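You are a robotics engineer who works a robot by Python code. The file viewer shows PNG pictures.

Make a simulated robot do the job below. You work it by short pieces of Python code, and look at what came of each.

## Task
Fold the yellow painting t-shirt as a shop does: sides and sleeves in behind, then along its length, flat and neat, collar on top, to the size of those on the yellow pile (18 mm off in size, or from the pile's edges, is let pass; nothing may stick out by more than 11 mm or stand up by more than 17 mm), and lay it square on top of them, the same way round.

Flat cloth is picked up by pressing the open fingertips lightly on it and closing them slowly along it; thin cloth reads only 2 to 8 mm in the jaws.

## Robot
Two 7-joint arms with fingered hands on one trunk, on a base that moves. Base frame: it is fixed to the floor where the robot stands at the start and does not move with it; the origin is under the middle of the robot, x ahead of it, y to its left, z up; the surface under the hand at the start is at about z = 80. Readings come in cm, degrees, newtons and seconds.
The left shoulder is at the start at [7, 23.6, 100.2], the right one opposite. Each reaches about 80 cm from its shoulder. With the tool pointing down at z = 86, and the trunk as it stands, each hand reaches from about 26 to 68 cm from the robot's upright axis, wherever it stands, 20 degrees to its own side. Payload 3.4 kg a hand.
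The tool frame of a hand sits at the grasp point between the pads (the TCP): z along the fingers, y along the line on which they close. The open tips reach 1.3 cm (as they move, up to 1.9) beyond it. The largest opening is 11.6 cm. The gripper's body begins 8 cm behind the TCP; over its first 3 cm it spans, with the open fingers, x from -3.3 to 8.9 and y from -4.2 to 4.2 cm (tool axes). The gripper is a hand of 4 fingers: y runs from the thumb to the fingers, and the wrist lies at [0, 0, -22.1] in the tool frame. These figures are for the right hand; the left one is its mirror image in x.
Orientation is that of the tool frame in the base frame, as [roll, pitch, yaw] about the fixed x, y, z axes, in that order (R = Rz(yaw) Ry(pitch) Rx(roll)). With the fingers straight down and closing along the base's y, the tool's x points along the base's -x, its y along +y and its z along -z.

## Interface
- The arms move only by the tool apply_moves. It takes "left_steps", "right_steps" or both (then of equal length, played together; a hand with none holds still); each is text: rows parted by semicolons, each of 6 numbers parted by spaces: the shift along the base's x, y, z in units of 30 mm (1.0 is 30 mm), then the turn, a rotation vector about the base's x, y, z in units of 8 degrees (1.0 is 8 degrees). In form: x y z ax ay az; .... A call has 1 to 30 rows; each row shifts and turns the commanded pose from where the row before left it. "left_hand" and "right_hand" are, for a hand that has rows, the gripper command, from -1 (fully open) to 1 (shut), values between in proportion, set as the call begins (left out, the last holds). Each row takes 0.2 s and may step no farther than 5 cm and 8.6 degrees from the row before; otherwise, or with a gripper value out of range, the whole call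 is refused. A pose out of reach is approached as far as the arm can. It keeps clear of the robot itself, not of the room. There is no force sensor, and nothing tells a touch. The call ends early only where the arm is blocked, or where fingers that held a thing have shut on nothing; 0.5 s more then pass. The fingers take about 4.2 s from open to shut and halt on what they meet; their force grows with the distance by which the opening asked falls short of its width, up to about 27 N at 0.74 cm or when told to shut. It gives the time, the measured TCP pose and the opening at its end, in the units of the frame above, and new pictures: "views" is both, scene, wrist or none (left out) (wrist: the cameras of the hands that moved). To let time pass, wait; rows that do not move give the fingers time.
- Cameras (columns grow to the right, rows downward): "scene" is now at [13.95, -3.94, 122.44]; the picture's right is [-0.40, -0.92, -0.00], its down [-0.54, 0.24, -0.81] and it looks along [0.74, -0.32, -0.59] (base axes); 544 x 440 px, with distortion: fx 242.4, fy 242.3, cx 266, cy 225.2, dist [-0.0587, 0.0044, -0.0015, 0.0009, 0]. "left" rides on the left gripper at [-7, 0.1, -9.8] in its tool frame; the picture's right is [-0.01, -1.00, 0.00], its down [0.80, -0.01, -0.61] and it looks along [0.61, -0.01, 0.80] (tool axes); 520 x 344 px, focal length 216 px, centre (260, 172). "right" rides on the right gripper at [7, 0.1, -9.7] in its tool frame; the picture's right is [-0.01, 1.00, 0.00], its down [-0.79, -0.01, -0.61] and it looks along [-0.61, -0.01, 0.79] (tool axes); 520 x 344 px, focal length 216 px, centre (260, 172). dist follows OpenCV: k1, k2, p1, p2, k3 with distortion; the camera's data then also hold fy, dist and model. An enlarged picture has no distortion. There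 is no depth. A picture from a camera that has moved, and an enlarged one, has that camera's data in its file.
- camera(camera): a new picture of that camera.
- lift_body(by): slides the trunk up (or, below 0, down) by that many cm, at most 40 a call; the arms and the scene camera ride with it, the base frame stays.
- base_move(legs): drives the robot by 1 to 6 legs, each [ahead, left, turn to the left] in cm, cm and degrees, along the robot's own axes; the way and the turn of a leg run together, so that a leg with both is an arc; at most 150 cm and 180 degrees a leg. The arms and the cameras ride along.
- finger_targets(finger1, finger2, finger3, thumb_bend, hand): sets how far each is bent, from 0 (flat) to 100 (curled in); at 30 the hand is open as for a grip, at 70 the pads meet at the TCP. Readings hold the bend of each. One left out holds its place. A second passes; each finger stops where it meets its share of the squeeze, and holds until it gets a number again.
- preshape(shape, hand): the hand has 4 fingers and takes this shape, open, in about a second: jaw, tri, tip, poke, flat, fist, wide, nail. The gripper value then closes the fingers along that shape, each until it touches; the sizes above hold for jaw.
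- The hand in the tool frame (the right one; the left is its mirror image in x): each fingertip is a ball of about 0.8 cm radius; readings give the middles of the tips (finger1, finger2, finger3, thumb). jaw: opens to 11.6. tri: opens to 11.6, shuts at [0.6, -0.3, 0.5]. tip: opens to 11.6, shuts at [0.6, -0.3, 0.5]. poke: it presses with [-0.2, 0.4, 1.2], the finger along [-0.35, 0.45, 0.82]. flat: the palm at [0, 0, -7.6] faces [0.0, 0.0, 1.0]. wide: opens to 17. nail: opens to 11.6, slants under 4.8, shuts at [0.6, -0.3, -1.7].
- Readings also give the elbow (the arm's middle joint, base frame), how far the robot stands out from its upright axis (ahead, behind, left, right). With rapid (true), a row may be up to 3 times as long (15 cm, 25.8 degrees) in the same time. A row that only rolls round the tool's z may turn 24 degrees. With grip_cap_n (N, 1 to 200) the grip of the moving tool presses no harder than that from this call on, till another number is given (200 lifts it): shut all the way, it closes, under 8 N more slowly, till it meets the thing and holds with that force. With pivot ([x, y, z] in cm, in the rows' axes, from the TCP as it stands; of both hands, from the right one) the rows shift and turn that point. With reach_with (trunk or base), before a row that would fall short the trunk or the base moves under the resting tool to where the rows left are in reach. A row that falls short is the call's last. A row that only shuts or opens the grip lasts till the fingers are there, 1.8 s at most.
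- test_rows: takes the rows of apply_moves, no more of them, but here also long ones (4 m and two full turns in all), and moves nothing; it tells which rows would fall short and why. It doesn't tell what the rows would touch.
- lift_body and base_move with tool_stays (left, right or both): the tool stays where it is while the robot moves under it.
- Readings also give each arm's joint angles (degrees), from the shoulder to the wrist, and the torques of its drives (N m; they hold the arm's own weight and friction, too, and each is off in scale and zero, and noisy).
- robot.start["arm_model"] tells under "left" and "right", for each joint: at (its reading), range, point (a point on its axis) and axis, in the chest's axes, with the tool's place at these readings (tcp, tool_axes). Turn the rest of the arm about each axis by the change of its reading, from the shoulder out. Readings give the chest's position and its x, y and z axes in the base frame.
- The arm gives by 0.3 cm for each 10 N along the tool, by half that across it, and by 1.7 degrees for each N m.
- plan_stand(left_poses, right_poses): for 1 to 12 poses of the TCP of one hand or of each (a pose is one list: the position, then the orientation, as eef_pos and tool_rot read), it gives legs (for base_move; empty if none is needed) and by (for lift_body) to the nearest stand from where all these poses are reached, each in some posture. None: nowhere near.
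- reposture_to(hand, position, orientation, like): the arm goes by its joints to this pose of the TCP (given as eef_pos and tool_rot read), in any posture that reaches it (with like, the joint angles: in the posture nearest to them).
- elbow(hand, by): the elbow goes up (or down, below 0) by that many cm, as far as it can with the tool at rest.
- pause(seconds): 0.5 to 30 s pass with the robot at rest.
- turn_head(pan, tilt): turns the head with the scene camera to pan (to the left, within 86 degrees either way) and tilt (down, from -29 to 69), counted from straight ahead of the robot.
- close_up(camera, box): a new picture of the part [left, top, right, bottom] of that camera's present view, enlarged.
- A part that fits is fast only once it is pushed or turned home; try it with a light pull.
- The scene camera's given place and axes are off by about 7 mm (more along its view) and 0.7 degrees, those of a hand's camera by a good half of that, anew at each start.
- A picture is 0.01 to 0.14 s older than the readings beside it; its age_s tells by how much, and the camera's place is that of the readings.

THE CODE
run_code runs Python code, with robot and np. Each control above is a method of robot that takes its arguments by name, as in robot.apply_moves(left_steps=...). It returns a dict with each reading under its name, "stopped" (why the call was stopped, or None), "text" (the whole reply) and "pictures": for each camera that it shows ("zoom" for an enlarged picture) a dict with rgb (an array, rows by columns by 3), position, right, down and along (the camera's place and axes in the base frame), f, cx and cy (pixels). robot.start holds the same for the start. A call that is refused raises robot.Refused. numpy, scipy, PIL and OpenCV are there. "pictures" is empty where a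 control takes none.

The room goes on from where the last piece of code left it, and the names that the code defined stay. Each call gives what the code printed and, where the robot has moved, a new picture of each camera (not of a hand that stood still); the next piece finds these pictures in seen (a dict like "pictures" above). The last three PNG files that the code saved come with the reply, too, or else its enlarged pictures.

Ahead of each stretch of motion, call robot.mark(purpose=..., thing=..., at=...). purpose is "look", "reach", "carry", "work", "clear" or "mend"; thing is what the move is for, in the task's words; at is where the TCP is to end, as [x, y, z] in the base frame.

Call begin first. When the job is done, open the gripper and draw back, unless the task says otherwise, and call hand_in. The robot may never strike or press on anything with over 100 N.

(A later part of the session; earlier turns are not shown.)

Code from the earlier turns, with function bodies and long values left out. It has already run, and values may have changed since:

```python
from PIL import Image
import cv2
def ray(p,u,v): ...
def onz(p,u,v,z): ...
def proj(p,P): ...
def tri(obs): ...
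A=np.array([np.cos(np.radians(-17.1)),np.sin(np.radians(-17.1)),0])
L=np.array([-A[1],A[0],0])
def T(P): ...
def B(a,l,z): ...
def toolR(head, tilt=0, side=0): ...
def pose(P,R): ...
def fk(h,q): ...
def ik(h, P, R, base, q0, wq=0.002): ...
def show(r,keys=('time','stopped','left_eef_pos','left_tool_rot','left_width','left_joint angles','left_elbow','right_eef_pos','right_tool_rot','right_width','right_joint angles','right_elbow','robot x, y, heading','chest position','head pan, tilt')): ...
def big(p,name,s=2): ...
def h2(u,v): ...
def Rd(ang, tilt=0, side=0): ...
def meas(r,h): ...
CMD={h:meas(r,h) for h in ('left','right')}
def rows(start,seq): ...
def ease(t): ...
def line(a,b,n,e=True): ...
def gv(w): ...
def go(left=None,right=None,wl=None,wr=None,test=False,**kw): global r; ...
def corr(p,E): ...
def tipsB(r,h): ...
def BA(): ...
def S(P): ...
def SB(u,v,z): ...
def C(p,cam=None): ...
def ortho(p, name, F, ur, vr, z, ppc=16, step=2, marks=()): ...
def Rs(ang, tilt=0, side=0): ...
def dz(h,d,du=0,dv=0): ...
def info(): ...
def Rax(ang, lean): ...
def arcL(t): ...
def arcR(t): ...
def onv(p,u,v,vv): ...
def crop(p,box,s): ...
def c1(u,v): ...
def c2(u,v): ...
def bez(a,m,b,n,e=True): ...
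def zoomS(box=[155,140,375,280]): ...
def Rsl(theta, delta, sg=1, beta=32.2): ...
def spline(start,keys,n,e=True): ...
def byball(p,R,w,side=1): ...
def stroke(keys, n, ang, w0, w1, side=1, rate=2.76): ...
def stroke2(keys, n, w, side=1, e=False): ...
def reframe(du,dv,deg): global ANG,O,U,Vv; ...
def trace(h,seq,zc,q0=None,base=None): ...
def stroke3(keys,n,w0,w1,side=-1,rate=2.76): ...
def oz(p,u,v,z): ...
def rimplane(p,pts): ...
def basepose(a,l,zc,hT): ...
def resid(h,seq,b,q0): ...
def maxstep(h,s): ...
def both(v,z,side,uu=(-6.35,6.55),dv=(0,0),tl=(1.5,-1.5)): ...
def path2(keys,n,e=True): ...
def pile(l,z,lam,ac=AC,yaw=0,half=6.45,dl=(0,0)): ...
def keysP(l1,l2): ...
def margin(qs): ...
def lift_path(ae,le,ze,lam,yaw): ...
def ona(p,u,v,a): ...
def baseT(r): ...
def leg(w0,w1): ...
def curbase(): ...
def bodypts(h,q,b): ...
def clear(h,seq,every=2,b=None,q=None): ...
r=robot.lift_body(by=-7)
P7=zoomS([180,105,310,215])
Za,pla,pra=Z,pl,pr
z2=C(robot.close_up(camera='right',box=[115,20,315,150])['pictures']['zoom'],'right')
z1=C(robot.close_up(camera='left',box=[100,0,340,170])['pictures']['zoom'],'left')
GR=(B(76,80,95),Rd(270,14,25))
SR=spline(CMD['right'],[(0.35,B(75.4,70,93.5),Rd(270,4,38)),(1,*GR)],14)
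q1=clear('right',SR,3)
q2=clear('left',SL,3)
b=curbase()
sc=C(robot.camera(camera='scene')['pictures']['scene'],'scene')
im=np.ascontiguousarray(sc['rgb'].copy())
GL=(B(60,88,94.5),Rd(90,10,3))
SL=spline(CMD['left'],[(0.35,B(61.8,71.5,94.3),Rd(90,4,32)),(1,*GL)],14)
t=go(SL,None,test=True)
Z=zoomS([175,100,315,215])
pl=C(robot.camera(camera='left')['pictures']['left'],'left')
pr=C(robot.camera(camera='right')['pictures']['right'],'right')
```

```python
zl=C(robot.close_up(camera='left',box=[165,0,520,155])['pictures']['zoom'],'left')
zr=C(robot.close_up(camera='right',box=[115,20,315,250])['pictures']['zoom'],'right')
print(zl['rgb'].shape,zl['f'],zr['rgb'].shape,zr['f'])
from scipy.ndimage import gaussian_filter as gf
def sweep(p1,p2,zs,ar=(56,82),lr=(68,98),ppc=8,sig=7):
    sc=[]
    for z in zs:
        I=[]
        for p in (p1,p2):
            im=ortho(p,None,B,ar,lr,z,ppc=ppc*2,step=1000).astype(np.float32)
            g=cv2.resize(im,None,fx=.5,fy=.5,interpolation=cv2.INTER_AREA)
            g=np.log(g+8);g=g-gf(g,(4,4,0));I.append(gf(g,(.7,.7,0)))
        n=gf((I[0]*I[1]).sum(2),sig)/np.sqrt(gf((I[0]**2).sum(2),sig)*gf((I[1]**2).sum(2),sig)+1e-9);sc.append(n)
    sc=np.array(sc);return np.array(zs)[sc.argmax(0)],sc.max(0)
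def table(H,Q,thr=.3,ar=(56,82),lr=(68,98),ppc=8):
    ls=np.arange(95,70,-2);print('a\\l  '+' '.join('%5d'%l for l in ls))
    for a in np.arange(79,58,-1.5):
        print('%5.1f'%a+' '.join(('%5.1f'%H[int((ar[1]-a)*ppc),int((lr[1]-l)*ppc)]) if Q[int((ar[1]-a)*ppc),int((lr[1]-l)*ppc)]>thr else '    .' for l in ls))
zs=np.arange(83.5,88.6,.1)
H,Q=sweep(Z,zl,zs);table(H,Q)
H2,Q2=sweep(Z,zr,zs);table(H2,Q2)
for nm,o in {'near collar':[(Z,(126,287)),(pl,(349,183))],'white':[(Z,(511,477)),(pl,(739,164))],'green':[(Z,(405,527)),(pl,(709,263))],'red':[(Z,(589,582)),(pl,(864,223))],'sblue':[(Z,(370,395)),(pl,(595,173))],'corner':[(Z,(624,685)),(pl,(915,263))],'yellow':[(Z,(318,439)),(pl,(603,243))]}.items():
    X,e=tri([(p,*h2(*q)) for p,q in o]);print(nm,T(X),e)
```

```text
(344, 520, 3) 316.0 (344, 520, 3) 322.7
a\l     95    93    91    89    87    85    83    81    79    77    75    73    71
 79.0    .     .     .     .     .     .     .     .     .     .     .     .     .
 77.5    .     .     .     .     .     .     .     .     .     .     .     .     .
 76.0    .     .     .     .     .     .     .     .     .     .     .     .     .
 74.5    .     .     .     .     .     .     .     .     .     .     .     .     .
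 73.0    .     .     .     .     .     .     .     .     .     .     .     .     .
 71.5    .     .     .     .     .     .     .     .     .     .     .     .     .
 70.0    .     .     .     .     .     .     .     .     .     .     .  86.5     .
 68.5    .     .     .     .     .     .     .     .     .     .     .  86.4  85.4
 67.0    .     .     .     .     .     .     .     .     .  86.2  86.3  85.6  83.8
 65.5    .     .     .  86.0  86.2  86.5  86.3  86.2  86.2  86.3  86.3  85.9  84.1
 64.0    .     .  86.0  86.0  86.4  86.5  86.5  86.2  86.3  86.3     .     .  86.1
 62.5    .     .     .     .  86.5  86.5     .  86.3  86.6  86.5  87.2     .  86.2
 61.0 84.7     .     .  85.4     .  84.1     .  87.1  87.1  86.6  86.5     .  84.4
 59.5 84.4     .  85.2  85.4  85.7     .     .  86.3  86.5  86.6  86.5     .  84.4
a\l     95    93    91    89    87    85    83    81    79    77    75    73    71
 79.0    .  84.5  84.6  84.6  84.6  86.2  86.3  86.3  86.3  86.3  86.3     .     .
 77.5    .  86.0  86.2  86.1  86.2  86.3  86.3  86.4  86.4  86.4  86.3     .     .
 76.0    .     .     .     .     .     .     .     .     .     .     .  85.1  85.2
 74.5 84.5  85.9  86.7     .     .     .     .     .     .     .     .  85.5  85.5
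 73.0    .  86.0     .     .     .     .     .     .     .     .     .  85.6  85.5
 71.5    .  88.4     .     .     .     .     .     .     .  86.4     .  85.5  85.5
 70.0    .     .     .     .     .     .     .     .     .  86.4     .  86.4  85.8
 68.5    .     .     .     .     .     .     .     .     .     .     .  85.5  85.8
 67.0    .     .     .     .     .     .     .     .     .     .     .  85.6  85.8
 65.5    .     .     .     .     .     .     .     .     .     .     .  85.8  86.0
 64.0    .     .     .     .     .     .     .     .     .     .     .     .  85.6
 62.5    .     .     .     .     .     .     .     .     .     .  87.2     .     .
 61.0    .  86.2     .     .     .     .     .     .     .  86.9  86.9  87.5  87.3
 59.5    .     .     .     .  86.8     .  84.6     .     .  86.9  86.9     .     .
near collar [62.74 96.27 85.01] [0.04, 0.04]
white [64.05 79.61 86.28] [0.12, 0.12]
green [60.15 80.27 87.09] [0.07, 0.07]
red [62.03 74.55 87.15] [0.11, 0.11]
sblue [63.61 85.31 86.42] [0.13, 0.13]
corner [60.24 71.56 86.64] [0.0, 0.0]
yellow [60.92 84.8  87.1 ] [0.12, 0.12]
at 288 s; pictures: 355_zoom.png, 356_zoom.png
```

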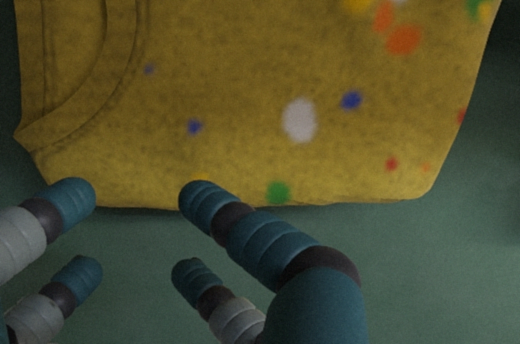

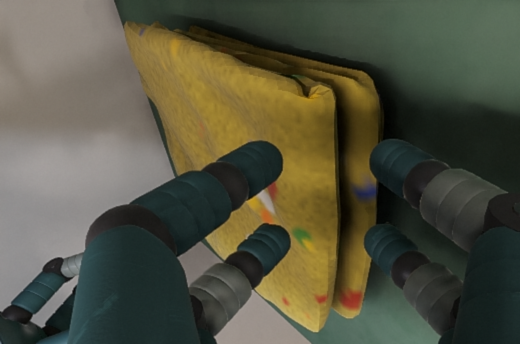

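```python
for nm,a,b,z in [('top corner',(632,750),(648,775),83.2),('red',(682,678),(697,704),83.6),('blue',(888,485),(892,516),83.4),('near-left',(109,430),(146,466),83.0),('bottom corner',(582,796),(578,799),80.8),('far corner',(972,385),(972,425),83.0)]:
    p0=T(onz(P7,*h2(*a),z));p1=T(onz(Z,*h2(*b),z));print(nm,p0.round(2),p1.round(2),(p1-p0).round(2))
print('near edge (left cam)')
for q in [(400,252),(470,283),(540,285),(720,279),(820,275),(900,270)]: print(q,[T(onz(pl,*h2(*q),z)).round(1)[:2] for z in (85,85.7,86.4)])
print('neck',[T(onz(pl,*h2(355,100),z)).round(1) for z in (84.8,85.3,85.8)])
print('far edge (scene)')
for q in [(357,100),(405,88),(480,48),(600,95),(720,160),(850,245),(930,305)]: print(q,[T(onz(Z,*h2(*q),z)).round(1)[:2] for z in (85,85.7,86.4)])
print('far edge (right cam)')
for q in [(252,70),(289,72),(320,85),(360,105),(420,130),(470,147),(510,155)]: print(q,[T(onz(pra,*h2(*q),z)).round(1)[:2] for z in (84.3,85,85.7)])
X,e=tri([(Z,*h2(630,148)),(pra,*h2(316,102))]);print('far yellow',T(X),e)
X,e=tri([(Z,*h2(480,50)),(pra,*h2(250,73))]);print('far shoulder',T(X),e)
X,e=tri([(Z,*h2(357,100)),(pra,*h2(281,170))]);print('far tip?',T(X),e)
```

```text
top corner [59.97 71.48 83.2 ] [59.88 70.48 83.2 ] [-0.09 -1.   -0.  ]
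red [62.66 71.78 83.6 ] [62.64 70.79 83.6 ] [-0.02 -0.99  0.  ]
blue [72.53 71.49 83.4 ] [72.54 70.58 83.4 ] [ 0.01 -0.91  0.  ]
near-left [58.65 92.62 83.  ] [58.61 91.61 83.  ] [-0.04 -1.01  0.  ]
bottom corner [58.84 72.65 80.8 ] [58.86 72.65 80.8 ] [0.03 0.   0.  ]
far corner [77.89 72.03 83.  ] [77.72 70.98 83.  ] [-0.18 -1.06  0.  ]
near edge (left cam)
(400, 252) [array([59.6, 94.3]), array([59.8, 94.1]), array([60. , 93.8])]
(470, 283) [array([58.1, 90.9]), array([58.4, 90.8]), array([58.6, 90.7])]
(540, 285) [array([58.1, 87.5]), array([58.4, 87.5]), array([58.6, 87.5])]
(720, 279) [array([58.7, 78.8]), array([59. , 79.1]), array([59.2, 79.4])]
(820, 275) [array([59.1, 74.2]), array([59.3, 74.7]), array([59.5, 75.1])]
(900, 270) [array([59.4, 70.7]), array([59.6, 71.3]), array([59.8, 71.8])]
neck [array([66. , 95.6, 84.8]), array([66. , 95.4, 85.3]), array([66. , 95.2, 85.8])]
far edge (scene)
(357, 100) [array([74.4, 96.5]), array([73.9, 95.8]), array([73.3, 95.1])]
(405, 88) [array([76. , 95.6]), array([75.4, 94.9]), array([74.9, 94.2])]
(480, 48) [array([79.4, 94.9]), array([78.7, 94.2]), array([78.1, 93.6])]
(600, 95) [array([80.2, 89.8]), array([79.6, 89.2]), array([79. , 88.6])]
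(720, 160) [array([80.4, 84.3]), array([79.8, 83.8]), array([79.1, 83.2])]
(850, 245) [array([80. , 78.1]), array([79.4, 77.7]), array([78.7, 77.3])]
(930, 305) [array([79.5, 74.3]), array([78.9, 74. ]), array([78.2, 73.6])]
far edge (right cam)
(252, 70) [array([78.6, 98. ]), array([78.9, 95.9]), array([79.1, 93.8])]
(289, 72) [array([79. , 91.9]), array([79.3, 90.2]), array([79.5, 88.4])]
(320, 85) [array([78.8, 88.2]), array([79. , 86.7]), array([79.2, 85.1])]
(360, 105) [array([78.3, 84.2]), array([78.5, 82.9]), array([78.8, 81.6])]
(420, 130) [array([77.9, 79.2]), array([78.2, 78.2]), array([78.5, 77.1])]
(470, 147) [array([77.8, 75.8]), array([78.1, 75. ]), array([78.4, 74.1])]
(510, 155) [array([77.9, 73.5]), array([78.2, 72.8]), array([78.5, 72.1])]
far yellow [78.3  86.69 85.51] [0.08, 0.08]
far shoulder [78.86 94.38 85.58] [0.09, 0.09]
far tip? [73.27 95.12 85.92] [0.41, 0.41]
at 288 s; pictures: none, as the robot has not moved
```

```python
def byl(l,zb,lam,w=3.1,ac=69.15,half=6.45):
    d=w/2+.8;s,c=np.sin(np.radians(lam)),np.cos(np.radians(lam))
    return pile(l+d*c-.5*s,zb+.8+d*s+.5*c,lam,ac=ac,half=half)
K1=byl(73.2,87.9,20);K2=byl(73.2,85.3,16)
SL=spline(CMD['left'],[(0.4,B(61.5,80,93),Rd(90,5,11)),(0.72,*K1[0]),(1,*K2[0])],18)
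SR=spline(CMD['right'],[(0.4,B(75.5,72,89.9),Rd(270,-1,32)),(0.72,*K1[1]),(1,*K2[1])],18)
print(maxstep('left',SL),maxstep('right',SR),T(K2[0][0]),T(K2[1][0]));t=go(SL,SR,test=True)
q1=clear('right',SR,2);q2=clear('left',SL,4)
```

```text
(np.float64(1.5834082985762077), np.float64(2.1725957194103094)) (np.float64(0.9312872220749087), np.float64(2.702835370495214)) [62.7  75.32 87.23] [75.6  75.32 87.23]
every row is in reach
left fingertips at the last pose, as now bent (base frame): [[84.5, 55.2, 87.5], [80.9, 56.4, 87.3], [79.6, 52.2, 86.1], [83.1, 51.0, 86.2]]
right fingertips at the last pose, as now bent (base frame): [[95.6, 47.2, 86.0], [91.9, 48.3, 86.1], [93.2, 52.6, 87.3], [96.9, 51.4, 87.3]]
r 0 [75.4 68.1 89.5] [  79   59  -92  114 -102   39    6] 0.0 elbow [ 76.  23. 110.] shelf elbow 3.7 tray palm 6.2
r 2 [75.4 69.  89.7] [  81   56  -92  112 -102   43    7] 0.0 elbow [ 76.  24. 110.] shelf elbow 3.4 tray palm 6.9
r 4 [75.5 70.2 89.8] [  83   52  -92  109 -100   47    8] 0.0 elbow [ 77.  26. 111.] shelf elbow 3.0 tray palm 7.9
r 6 [75.5 71.6 89.9] [ 84  46 -92 104 -99  52   8] 0.0 elbow [ 77.  29. 111.] shelf elbow 2.5 tray palm 9.3
r 8 [75.5 73.2 89.9] [ 86  39 -92  97 -96  58   8] 0.0 elbow [ 77.  32. 112.] shelf elbow 2.0 tray palm 11.1
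r 10 [75.6 74.9 90. ] [ 88  32 -92  88 -93  64   6] 0.0 elbow [ 76.  36. 112.] shelf elbow 1.6 tray palm 13.1
r 12 [75.6 75.3 89.8] [ 89  28 -92  84 -91  68   5] 0.0 elbow [ 76.  38. 112.] shelf elbow 1.4 tray palm 13.9
r 14 [75.6 75.3 88.8] [ 88  27 -93  82 -91  68   4] 0.0 elbow [ 76.  38. 112.] shelf elbow 1.8 tray palm 13.5
r 16 [75.6 75.3 87.6] [ 87  26 -94  80 -91  68   4] 0.0 elbow [ 75.  39. 112.] shelf elbow 2.2 tray palm 12.9
r 17 [75.6 75.3 87.2] [ 87  25 -94  80 -91  68   4] 0.0 elbow [ 75.  39. 112.] shelf elbow 2.4 tray palm 12.8
l 0 [60.1 87.4 94.5] [101  41 -98  98 -88  80 -73] 0.0 elbow [ 27.  92. 117.] shelf cam 14.6 tray palm 28.8
l 4 [60.8 83.2 93.9] [102  34 -99 101 -91  83 -63] 0.0 elbow [ 30.  91. 118.] shelf wrist 14.1 tray palm 24.5
l 8 [62.  78.1 92.2] [ 102   22 -102  100  -94   86  -52] 0.0 elbow [ 35.  88. 118.] shelf wrist 12.5 tray palm 18.5
l 12 [62.7 75.2 89.4] [ 100   13 -105   97  -97   88  -46] 0.0 elbow [ 38.  86. 117.] shelf wrist 12.5 tray palm 13.6
l 16 [62.7 75.3 87.5] [  98   14 -106   96  -97   86  -47] 0.0 elbow [ 38.  86. 116.] shelf wrist 13.5 tray palm 12.9
l 17 [62.7 75.3 87.2] [  97   14 -106   96  -97   85  -47] 0.0 elbow [ 38.  86. 116.] shelf wrist 13.6 tray palm 12.8
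at 288 s; pictures: scene
```

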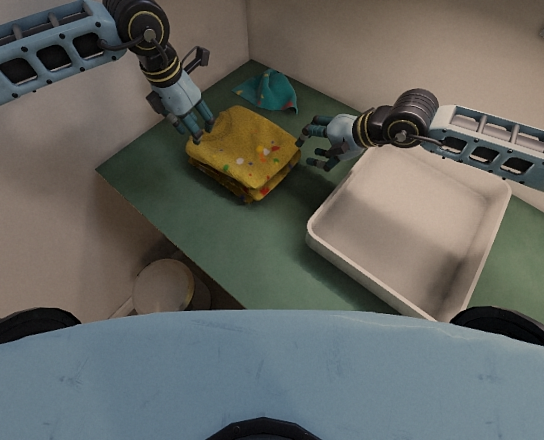

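```python
K1r=byl(73.2,87.4,34)[1];K2r=byl(73.2,85.3,32)[1]
SR=spline(CMD['right'],[(0.4,B(75.5,71.5,89.9),Rd(270,-1,39)),(0.72,*K1r),(1,*K2r)],18)
t=go(SL,SR,test=True);q1=clear('right',SR,4)
tq0={h:np.array(r[h+'_joint torques']) for h in CMD}
if 'every row is in reach' in t['text']:
    robot.mark(purpose='work',thing='yellow painting t-shirt (press its fold flat)',at=list(map(float,SL[-1][0])))
    go(SL,SR,views='none')
    for h in ('left','right'): print(T(r[h+'_elbow']),r[h+'_joint torques'],[T(t) for t in tipsB(r,h)])
Z1=zoomS([175,100,315,215]);big(Z1,'z.png')
pl1=C(robot.camera(camera='left')['pictures']['left'],'left');pr1=C(robot.camera(camera='right')['pictures']['right'],'right')
big(pl1,'l.png');big(pr1,'r.png')
```

```text
every row is in reach
left fingertips at the last pose, as now bent (base frame): [[84.5, 55.2, 87.5], [80.9, 56.4, 87.3], [79.6, 52.2, 86.1], [83.1, 51.0, 86.2]]
right fingertips at the last pose, as now bent (base frame): [[95.6, 47.2, 86.0], [91.9, 48.3, 86.1], [93.1, 52.0, 88.5], [96.7, 50.9, 88.5]]
r 0 [75.4 68.1 89.5] [  79   59  -92  114 -102   39    6] 0.0 elbow [ 76.  23. 110.] shelf elbow 3.7 tray palm 6.1
r 4 [75.5 69.8 89.8] [  81   55  -92  111 -102   43    8] 0.0 elbow [ 77.  25. 110.] shelf elbow 3.4 tray palm 7.2
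r 8 [75.5 72.7 89.9] [  83   46  -91  104 -101   48    9] 0.0 elbow [ 77.  29. 111.] shelf elbow 3.1 tray palm 9.2
r 12 [75.6 74.9 89.8] [ 84  40 -91  96 -98  52   7] 0.0 elbow [ 77.  32. 111.] shelf elbow 2.8 tray palm 11.1
r 16 [75.6 74.9 88.1] [ 83  38 -92  95 -98  52   7] 0.0 elbow [ 77.  33. 110.] shelf elbow 3.3 tray palm 10.1
r 17 [75.6 74.9 87.8] [ 83  38 -93  94 -98  52   7] 0.0 elbow [ 77.  33. 110.] shelf elbow 3.4 tray palm 9.9
left T [62.72 75.31 87.2 ] err [ 0.02 -0.01 -0.03] rot err [0.04 0.14 0.11] w 2.98 bend [60.0, 60.0, 60.0, 60.0]
right T [75.56 74.96 87.73] err [-0.04  0.03 -0.04] rot err [0.03 0.13 0.01] w 3.08 bend [60.0, 60.0, 59.0, 59.0]
[ 37.75  86.11 115.9 ] [9.97, 1.32, 4.69, -0.04, -0.19, 0.28, -0.06] [array([64.62, 77.56, 87.5 ]), array([60.84, 77.64, 87.34]), array([60.86, 73.3 , 86.1 ]), array([64.55, 73.17, 86.13])]
[ 76.65  32.79 110.  ] [12.31, -0.96, 6.47, 0.3, -0.11, -0.45, 0.04] [array([77.42, 73.36, 85.96]), array([73.62, 73.26, 86.08]), array([73.62, 77.2 , 88.52]), array([77.43, 77.17, 88.57])]
at 292 s; pictures: scene, right, left, z.png, l.png, r.png
```

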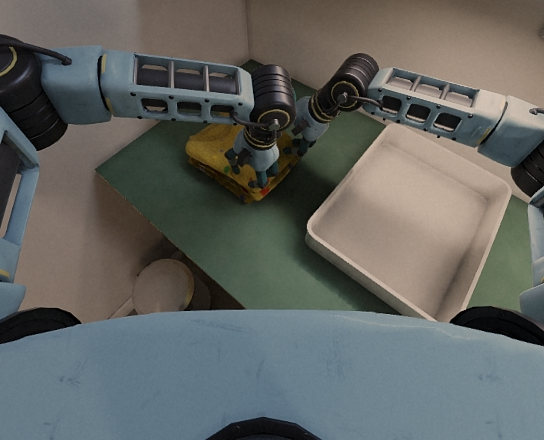

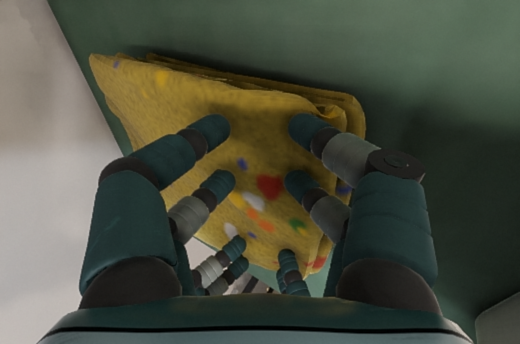

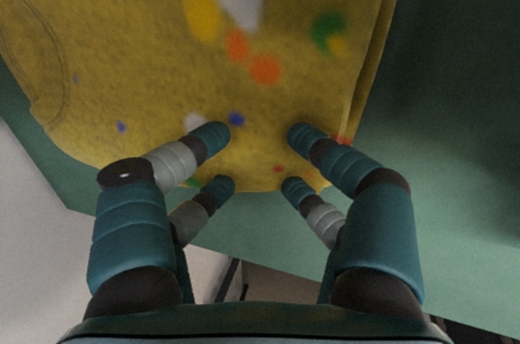

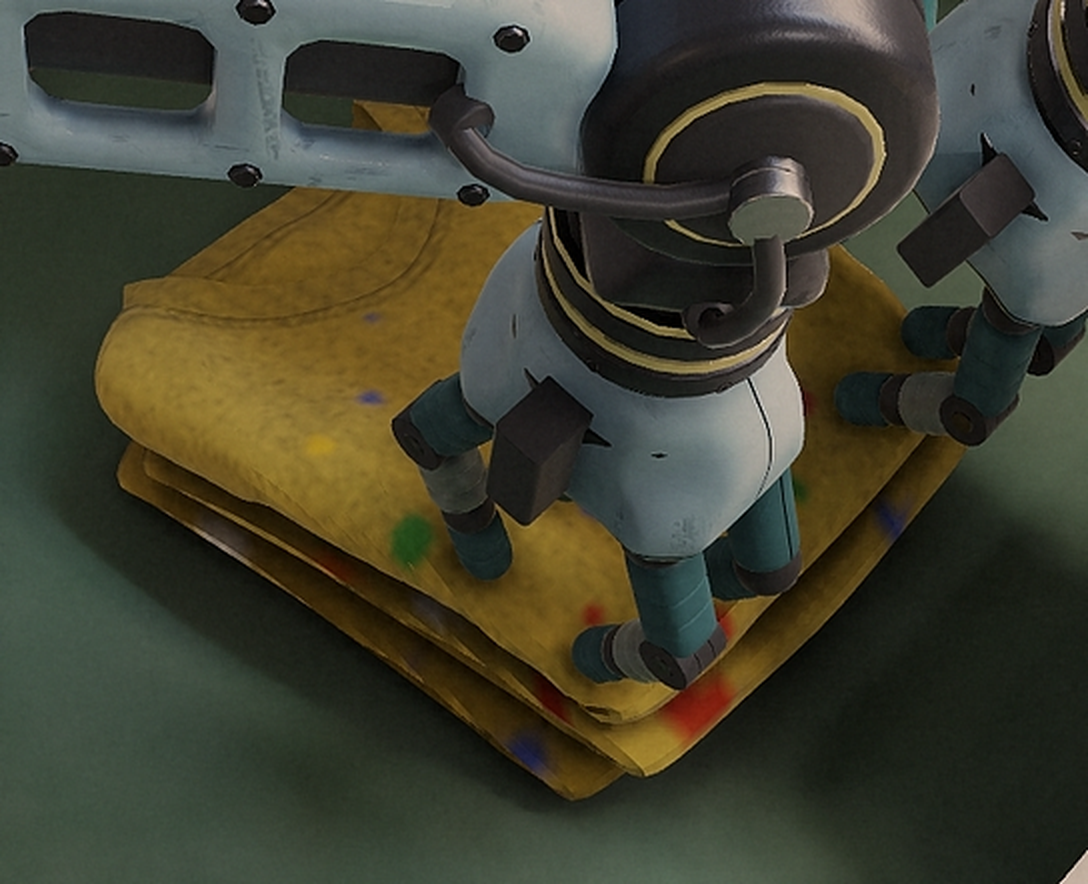

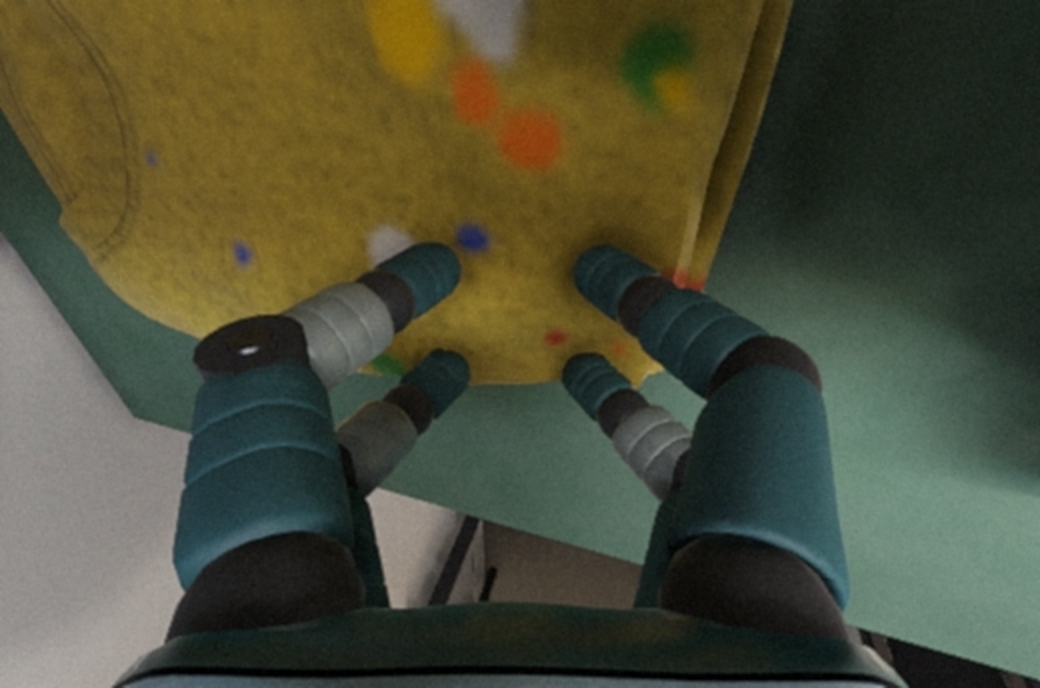

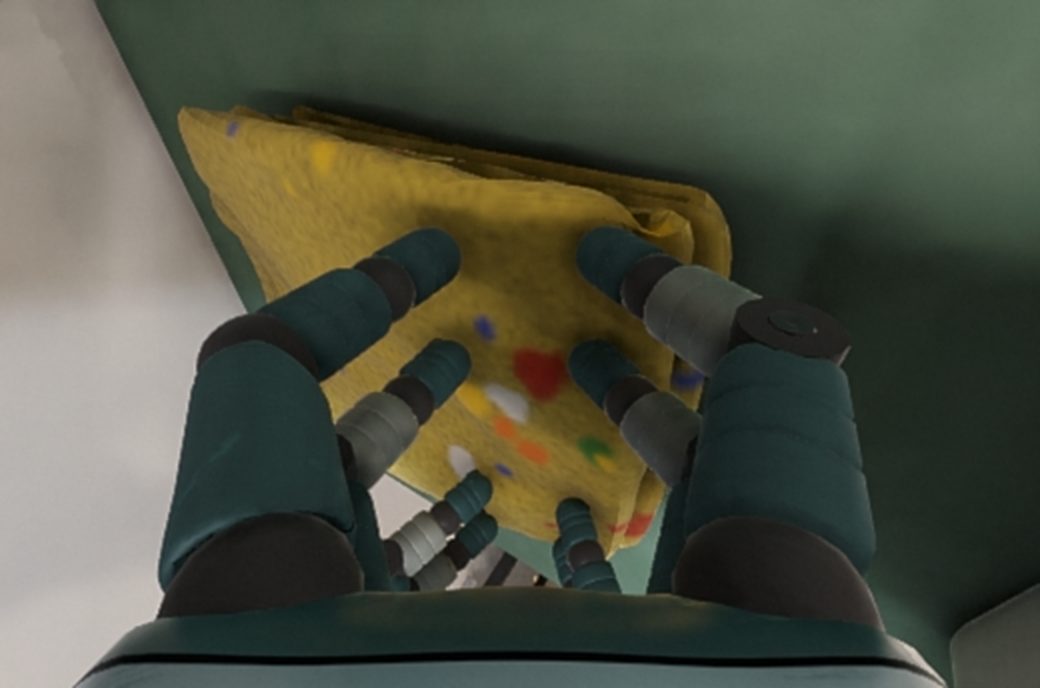

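```python
def shift(h,dl,dzz,da=0): return (CMD[h][0]+L*dl+A*da+[0,0,dzz],CMD[h][1])
SL=spline(CMD['left'],[(0.3,*shift('left',-.1,-.3)),(1,*shift('left',-1.3,-.3))],8,False)
SR=spline(CMD['right'],[(0.3,*shift('right',-.1,-.25)),(1,*shift('right',-1.3,-.25))],8,False)
robot.mark(purpose='work',thing='yellow painting t-shirt (square it on the pile)',at=list(map(float,SL[-1][0])))
go(SL,SR,views='none')
for h in ('left','right'): print(r[h+'_joint torques'],[T(t) for t in tipsB(r,h)])
Z2=zoomS([175,100,315,215]);big(Z2,'z.png')
pl2=C(robot.camera(camera='left')['pictures']['left'],'left');pr2=C(robot.camera(camera='right')['pictures']['right'],'right')
big(pl2,'l.png');big(pr2,'r.png')
```

```text
left T [62.65 74.08 86.94] err [-0.05  0.05  0.01] rot err [0.07 0.23 0.11] w 2.93 bend [60.0, 60.0, 59.0, 60.0]
right T [75.52 73.73 87.44] err [-0.08  0.1  -0.08] rot err [0.03 0.13 0.01] w 3.06 bend [60.0, 59.0, 59.0, 59.0]
[10.16, -0.02, 4.91, -0.25, -0.08, -0.02, -0.03] [array([64.55, 76.32, 87.23]), array([60.77, 76.4 , 87.09]), array([60.69, 71.89, 85.76]), array([64.59, 71.97, 85.92])]
[12.22, -0.4, 6.14, 0.31, 0.04, -0.1, 0.01] [array([77.38, 72.13, 85.67]), array([73.62, 71.94, 85.77]), array([73.58, 75.96, 88.23]), array([77.39, 75.93, 88.28])]
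at 295 s; pictures: scene, right, left, z.png, l.png, r.png
```

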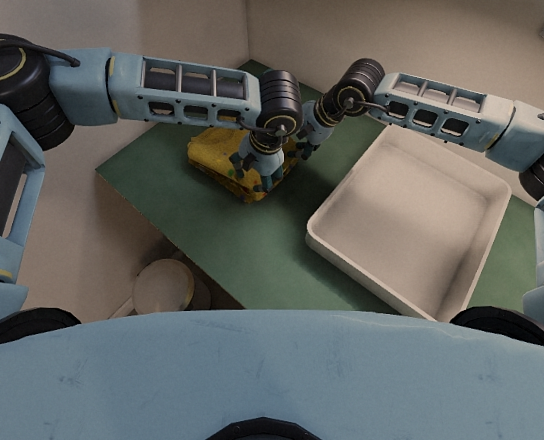

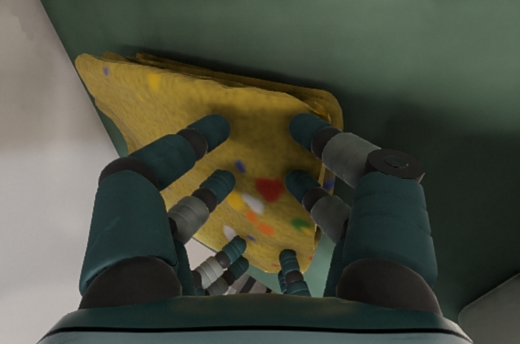

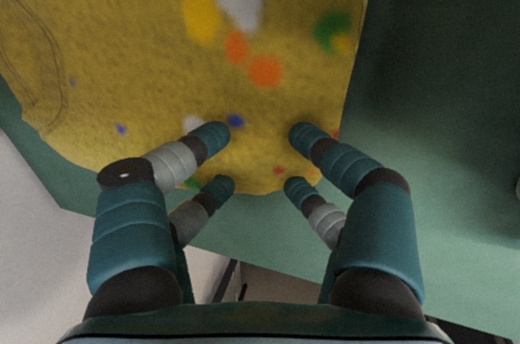

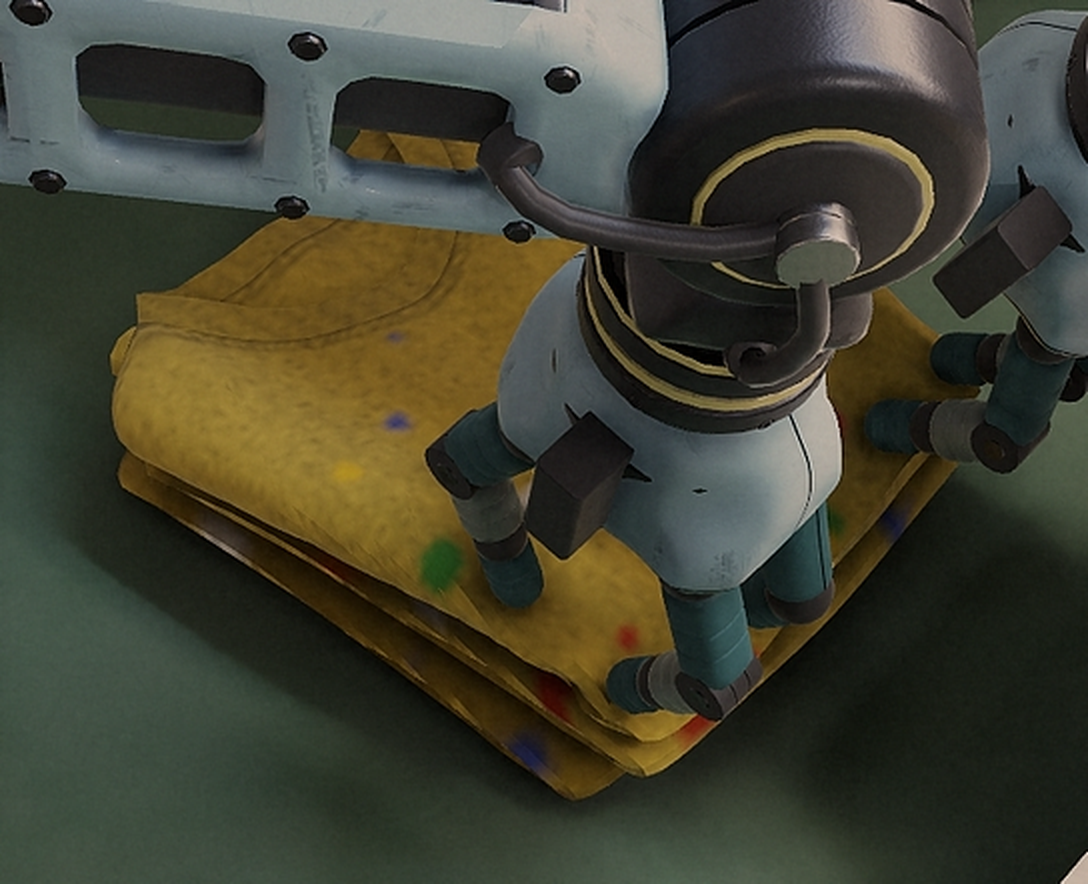

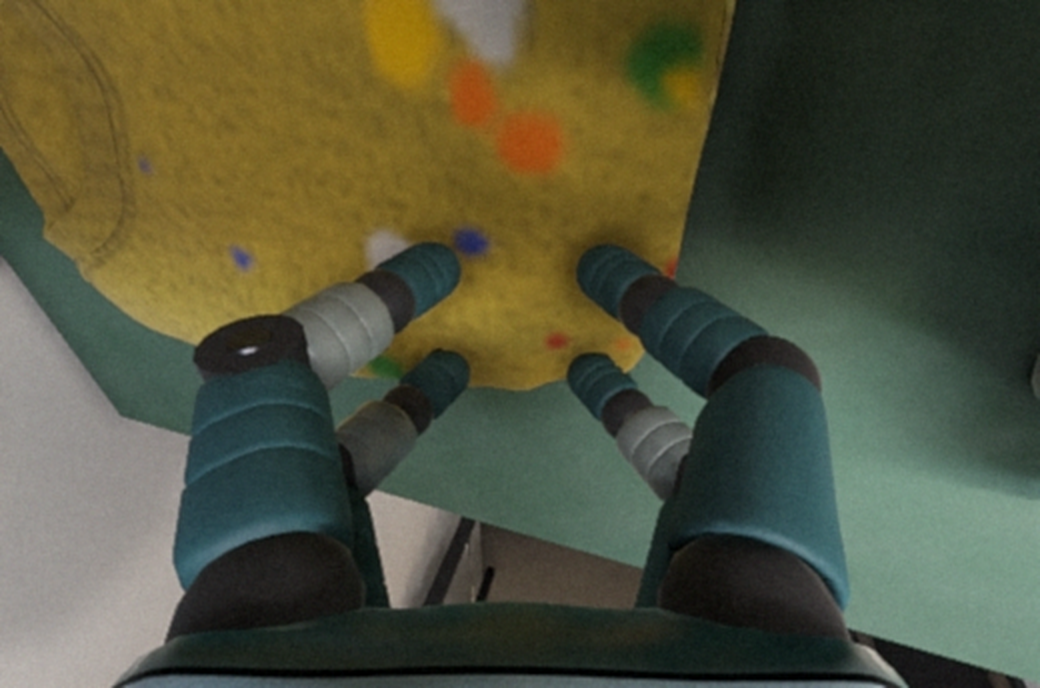

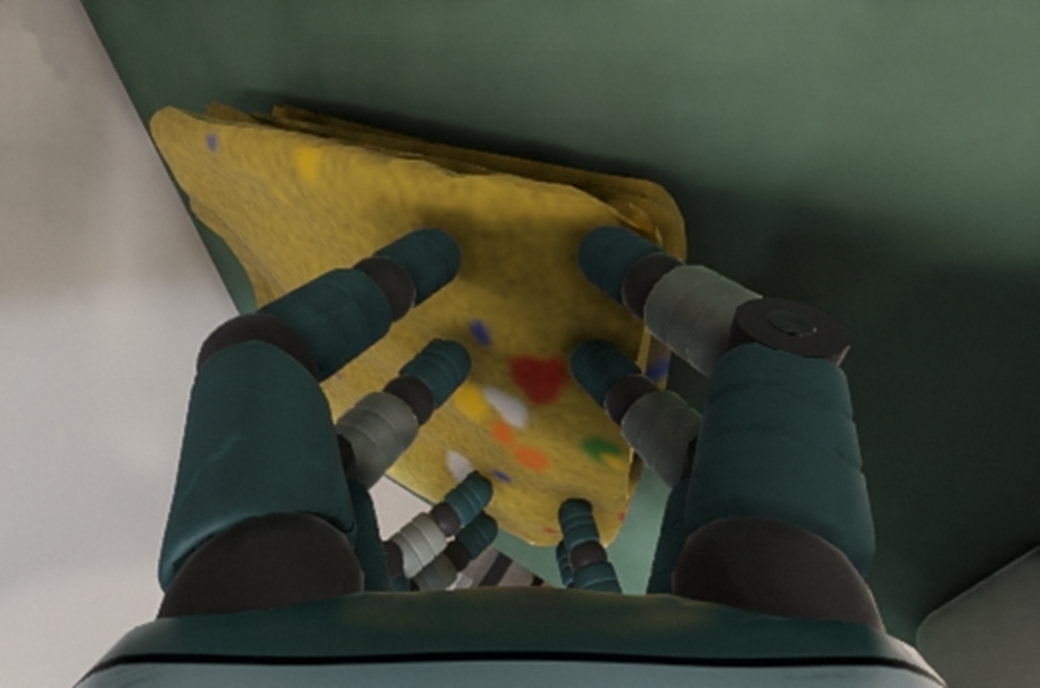

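```python
SL=spline(CMD['left'],[(0.2,*shift('left',0,-.4)),(0.32,*shift('left',0,-.4)),(0.6,*shift('left',0,1.8)),(1,*shift('left',3,6))],14,False)
SR=spline(CMD['right'],[(0.2,*shift('right',0,-.35)),(0.32,*shift('right',0,-.35)),(0.6,*shift('right',0,1.6)),(1,*shift('right',-.5,3.3,-1))],14,False)
t=go(SL,SR,test=True);q1=clear('right',SR,6)
robot.mark(purpose='work',thing='yellow painting t-shirt (press its fold flat)',at=list(map(float,SL[3][0])))
go(SL[:4],SR[:4],views='none')
for h in ('left','right'): print(r[h+'_joint torques'],[T(t) for t in tipsB(r,h)])
robot.mark(purpose='clear',thing='yellow painting t-shirt',at=list(map(float,SL[-1][0])))
go(SL[4:],SR[4:],views='none')
Z3=zoomS([175,100,315,215]);big(Z3,'z.png')
pl3=C(robot.camera(camera='left')['pictures']['left'],'left');pr3=C(robot.camera(camera='right')['pictures']['right'],'right')
big(pl3,'l.png');big(pr3,'r.png')
```

```text
every row is in reach
left fingertips at the last pose, as now bent (base frame): [[85.0, 56.9, 93.2], [81.4, 58.0, 93.0], [80.1, 53.7, 91.7], [83.7, 52.6, 91.8]]
right fingertips at the last pose, as now bent (base frame): [[94.1, 45.8, 89.0], [90.4, 46.8, 89.1], [91.6, 50.6, 91.6], [95.2, 49.5, 91.6]]
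r 0 [75.6 73.6 87.3] [  82   41  -92   97 -100   52    7] 0.0 elbow [ 77.  32. 110.] shelf elbow 3.8 tray palm 8.7
r 6 [75.6 73.6 88.3] [ 83  41 -91  98 -99  53   7] 0.0 elbow [ 77.  32. 110.] shelf elbow 3.4 tray palm 9.4
r 12 [74.9 73.3 90.6] [ 85  42 -90 101 -98  55   9] 0.0 elbow [ 77.  31. 111.] shelf elbow 2.4 tray palm 11.0
r 13 [74.6 73.1 90.8] [ 85  42 -90 101 -98  55  10] 0.0 elbow [ 77.  31. 111.] shelf elbow 2.3 tray palm 11.2
left T [62.64 73.97 86.69] err [-0.06 -0.05  0.16] rot err [-0.06  0.17  0.11] w 3.14 bend [60.0, 60.0, 60.0, 59.0]
right T [75.54 73.64 87.21] err [-0.06  0.01  0.04] rot err [0.03 0.13 0.01] w 3.08 bend [60.0, 60.0, 59.0, 59.0]
[8.92, 1.08, 4.25, -0.12, -0.13, 0.12, -0.12] [array([64.55, 76.22, 86.98]), array([60.76, 76.3 , 86.83]), array([60.75, 71.91, 85.54]), array([64.58, 71.82, 85.71])]
[11.83, -0.31, 5.55, 0.23, -0.04, 0.1, 0.0] [array([77.39, 71.95, 85.6 ]), array([73.58, 72.  , 85.76]), array([73.59, 75.87, 88.  ]), array([77.41, 75.84, 88.05])]
left T [62.67 76.99 92.88] err [-0.03 -0.03 -0.05] rot err [0.07 0.23 0.11] w 3.14 bend [60.0, 60.0, 60.0, 59.0]
right T [74.57 73.18 90.73] err [-0.03  0.05 -0.09] rot err [0.03 0.13 0.01] w 3.08 bend [59.0, 60.0, 59.0, 59.0]
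at 299 s; pictures: scene, right, left, z.png, l.png, r.png
```

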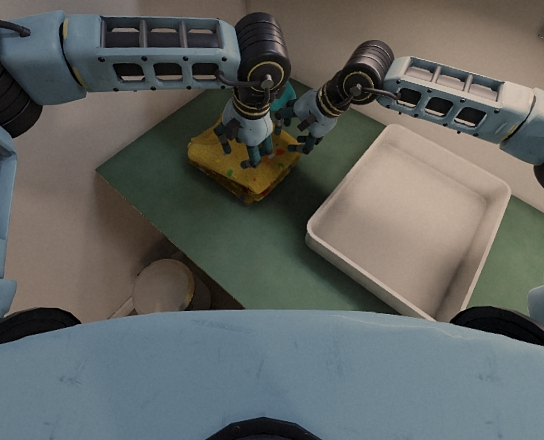

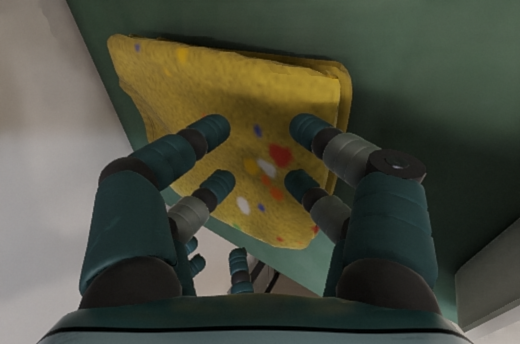

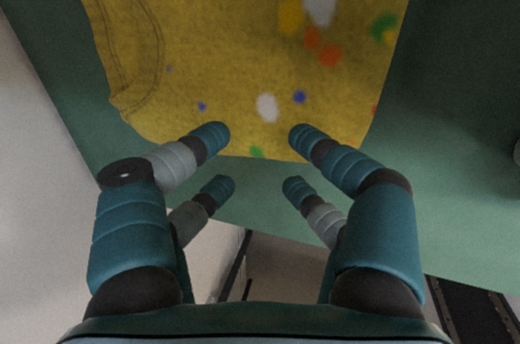

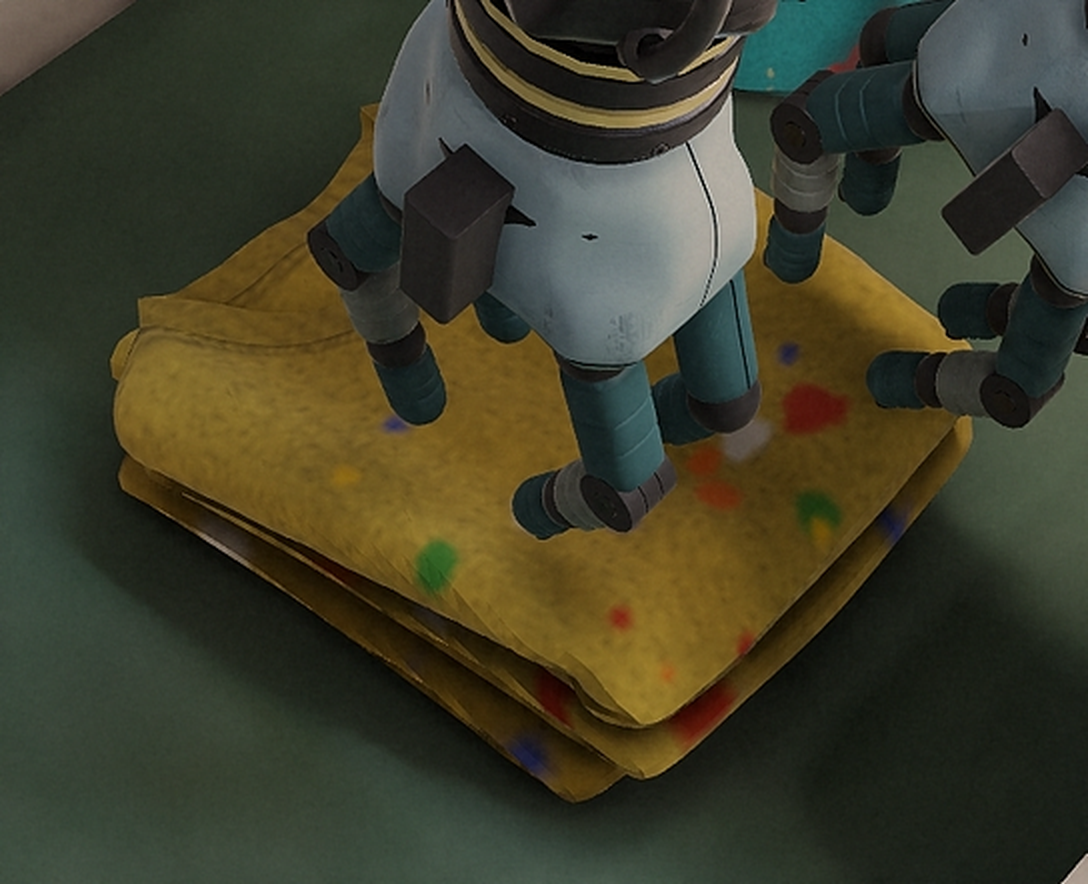

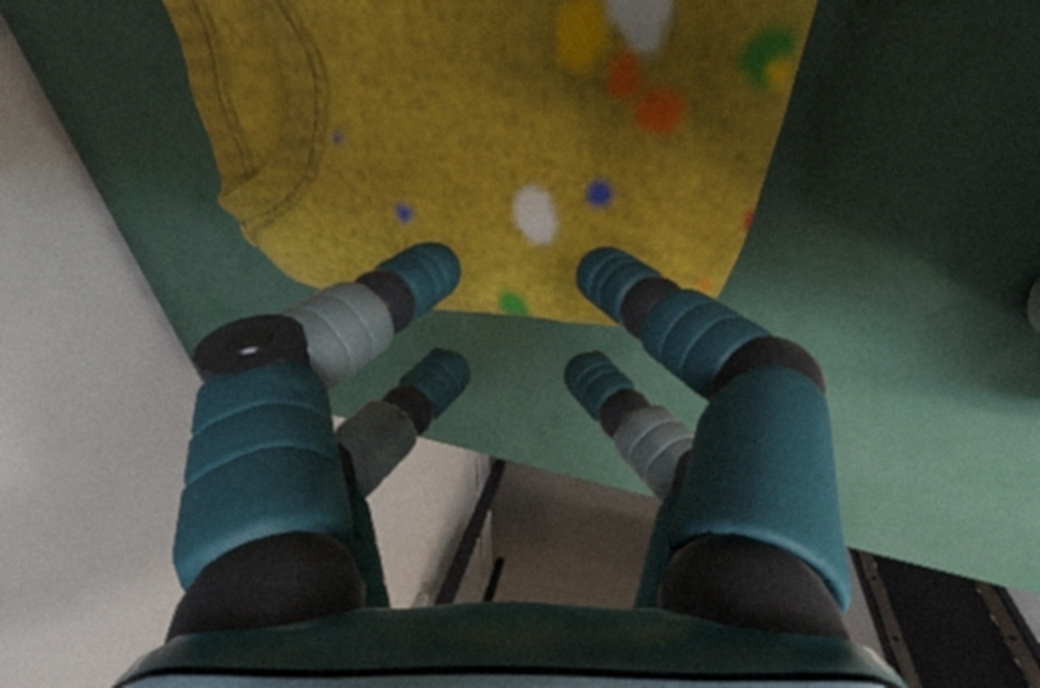

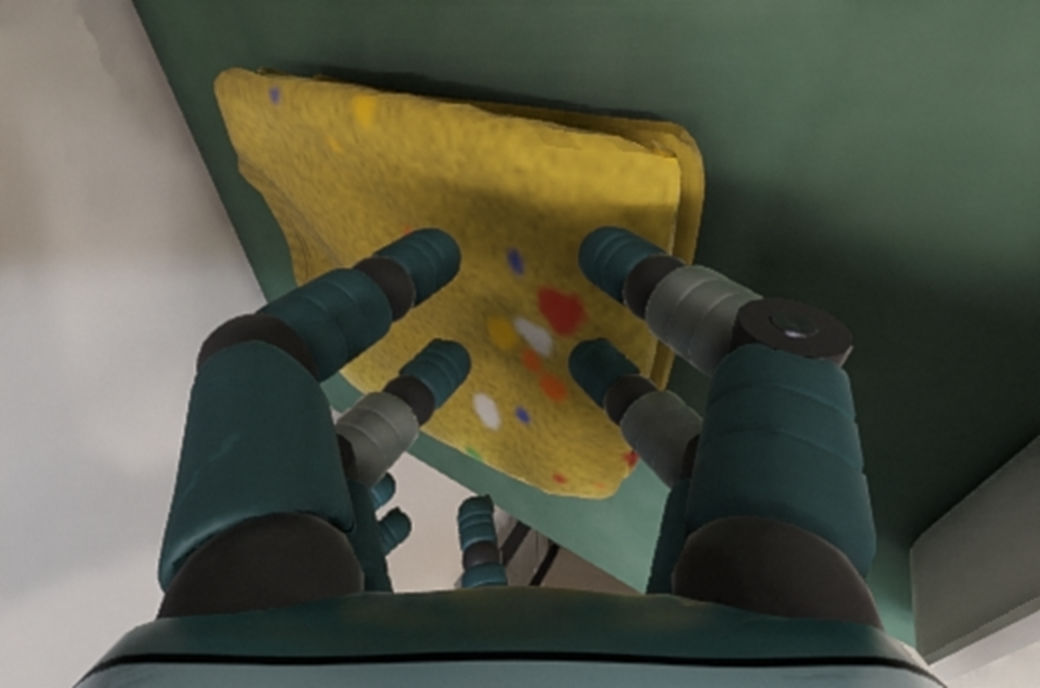

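```python
for nm,o in {'near collar':[(Z3,(139,298)),(pl3,(218,200))],'far collar':[(Z3,(362,106)),(pr3,(239,170))],'hem near':[(Z3,(112,356)),(pl3,(246,238))],'white':[(pl3,(535,213)),(pr3,(487,411))],'blue':[(pl3,(598,193)),(pr3,(523,414))],'green':[(Z3,(436,565)),(pl3,(512,305))],'red':[(Z3,(621,618)),(pr3,(560,479))],'sblue':[(Z3,(395,425)),(pl3,(404,212))],'corner':[(Z3,(648,724)),(pr3,(603,498))],
 'big red':[(Z3,(813,408)),(pr3,(560,311))],'far blue':[(Z3,(789,353)),(pr3,(516,261))],'orange':[(Z3,(717,495)),(pl3,(659,110)),(pr3,(553,388))],'orange2':[(Z3,(704,460)),(pl3,(624,75)),(pr3,(532,362))],'green fold':[(Z3,(817,508)),(pl3,(768,55))],'red fold':[(Z3,(745,643)),(pl3,(748,220)),(pr3,(631,458))]}.items():
    X,e=tri([(p,*h2(*q)) for p,q in o]);print(nm,T(X),e)
print('fold edge R',[[T(onz(pr3,*h2(*q),z)).round(1)[:2] for z in (84.6,85.2)] for q in [(680,165),(677,230),(655,370)]])
print('pile edge R',[[T(onz(pr3,*h2(*q),z)).round(1)[:2] for z in (82.5,83)] for q in [(703,180),(697,250),(668,380)]])
print('far edge R',[[T(onz(pr3,*h2(*q),z)).round(1)[:2] for z in (84.8,85.6)] for q in [(215,80),(240,69),(330,83),(450,105),(560,125),(650,145)]])
print('near edge L',[[T(onz(pl3,*h2(*q),z)).round(1)[:2] for z in (84.8,85.6)] for q in [(190,90),(290,280),(450,311),(600,324)]])
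zl=C(robot.close_up(camera='left',box=[70,0,420,175])['pictures']['zoom'],'left')
zr=C(robot.close_up(camera='right',box=[100,25,360,200])['pictures']['zoom'],'right')
H,Q=sweep(Z3,zl,zs,sig=5);table(H,Q)
H2,Q2=sweep(zr,pr2,zs,sig=5);table(H2,Q2,.4)
```

```text
near collar [62.47 95.06 85.58] [0.01, 0.01]
far collar [74.04 95.76 85.62] [0.08, 0.08]
hem near [60.38 94.42 85.17] [0.15, 0.15]
white [63.89 78.39 86.15] [0.09, 0.09]
blue [64.9  76.05 86.08] [0.13, 0.13]
green [59.96 78.9  86.82] [0.12, 0.12]
red [62.11 73.37 86.67] [0.13, 0.13]
sblue [63.39 83.87 86.47] [0.06, 0.06]
corner [60.38 71.1  85.35] [0.31, 0.31]
big red [72.4  74.07 86.46] [0.15, 0.15]
far blue [73.89 76.17 86.3 ] [0.13, 0.13]
orange [67.79 74.32 86.2 ] [0.14, 0.12, 0.15]
orange2 [68.7  75.58 86.06] [0.12, 0.13, 0.12]
green fold [69.29 71.49 86.26] [0.11, 0.11]
red fold [64.36 70.44 85.36] [0.14, 0.15, 0.08]
fold edge R [[array([77.8, 71.3]), array([77.9, 71.2])], [array([75.7, 71. ]), array([76. , 70.9])], [array([69.6, 70.5]), array([70.1, 70.4])]]
pile edge R [[array([76.8, 70.9]), array([76.9, 70.8])], [array([74.2, 70.5]), array([74.4, 70.4])], [array([67.5, 70.2]), array([67.9, 70.1])]]
far edge R [[array([78.4, 96.3]), array([78.6, 94.8])], [array([79.1, 93.6]), array([79.2, 92.1])], [array([78.9, 86.9]), array([79.1, 85.8])], [array([78.7, 80.2]), array([78.8, 79.5])], [array([78.5, 75.5]), array([78.7, 75.1])], [array([78.3, 72.3]), array([78.5, 72.1])]]
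near edge L [[array([67.2, 95.1]), array([67.3, 94.2])], [array([57.9, 93. ]), array([58.4, 92.1])], [array([57.7, 83.1]), array([58.2, 82.7])], [array([58.4, 75.2]), array([58.9, 75.2])]]
a\l     95    93    91    89    87    85    83    81    79    77    75    73    71
 79.0    .     .     .     .     .     .     .     .     .     .     .     .     .
 77.5    .     .     .     .     .     .     .     .     .     .     .     .     .
 76.0    .     .     .     .     .     .     .     .     .     .     .     .     .
 74.5    .     .     .     .     .     .     .     .     .     .     .     .     .
 73.0    .     .     .     .     .     .     .     .     .     .     .     .     .
 71.5    .     .     .     .  83.6     .  83.5     .  83.5  85.4     .  84.0     .
 70.0    .     .     .     .     .     .     .     .  83.5     .  85.9     .     .
 68.5 84.6  86.2     .     .     .     .     .     .     .     .  86.2  86.3  84.9
 67.0 85.4  86.6  87.8     .     .     .     .     .     .  88.2  86.4  86.5  85.0
 65.5 85.8  86.1  86.0     .     .     .     .     .     .     .     .  86.6  85.0
 64.0 85.7  86.0  86.0  85.9     .     .     .  86.4     .     .  86.5  86.9  85.1
 62.5 85.7  86.0  86.1  86.1  86.3  86.5  86.4     .     .     .     .  86.9  85.2
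 61.0 85.8  85.7  86.3  86.5     .  86.7     .     .  87.0  86.9     .  83.9     .
 59.5 85.6  85.6  85.5  84.0     .     .     .  86.0  86.1  86.3  87.5  86.0  87.6
a\l     95    93    91    89    87    85    83    81    79    77    75    73    71
 79.0    .     .     .     .  87.4  86.3  86.9  83.5  83.5  83.5  83.5     .     .
 77.5 84.9  85.8  87.1  87.2  87.3  86.8  86.6  85.7  84.7  83.6  83.5  83.5     .
 76.0    .  86.8  86.5  86.5  86.5  86.6     .     .     .     .     .     .     .
 74.5 86.4  86.3  86.3  86.4  86.5     .     .     .     .  86.3  86.8     .     .
 73.0 86.3  85.7  86.1     .     .     .     .     .     .  85.9  86.1  87.1     .
 71.5 85.4  85.4     .     .     .     .     .     .     .  86.7  85.3     .     .
 70.0 85.2  85.5     .     .     .     .     .     .     .  86.2  86.6     .     .
 68.5    .     .     .     .     .     .     .     .     .  85.8  84.7     .     .
 67.0    .     .     .     .     .     .     .     .     .     .  88.0     .     .
 65.5    .  86.2  85.9     .     .     .     .     .     .     .     .     .     .
 64.0 85.6  85.6     .     .     .     .     .     .     .     .     .     .     .
 62.5    .     .     .     .     .     .     .     .     .     .     .     .     .
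 61.0    .     .  87.6     .     .     .     .     .     .     .     .     .     .
 59.5    .  86.9     .     .     .     .     .     .     .     .     .     .     .
at 299 s; pictures: 377_zoom.png, 378_zoom.png
```

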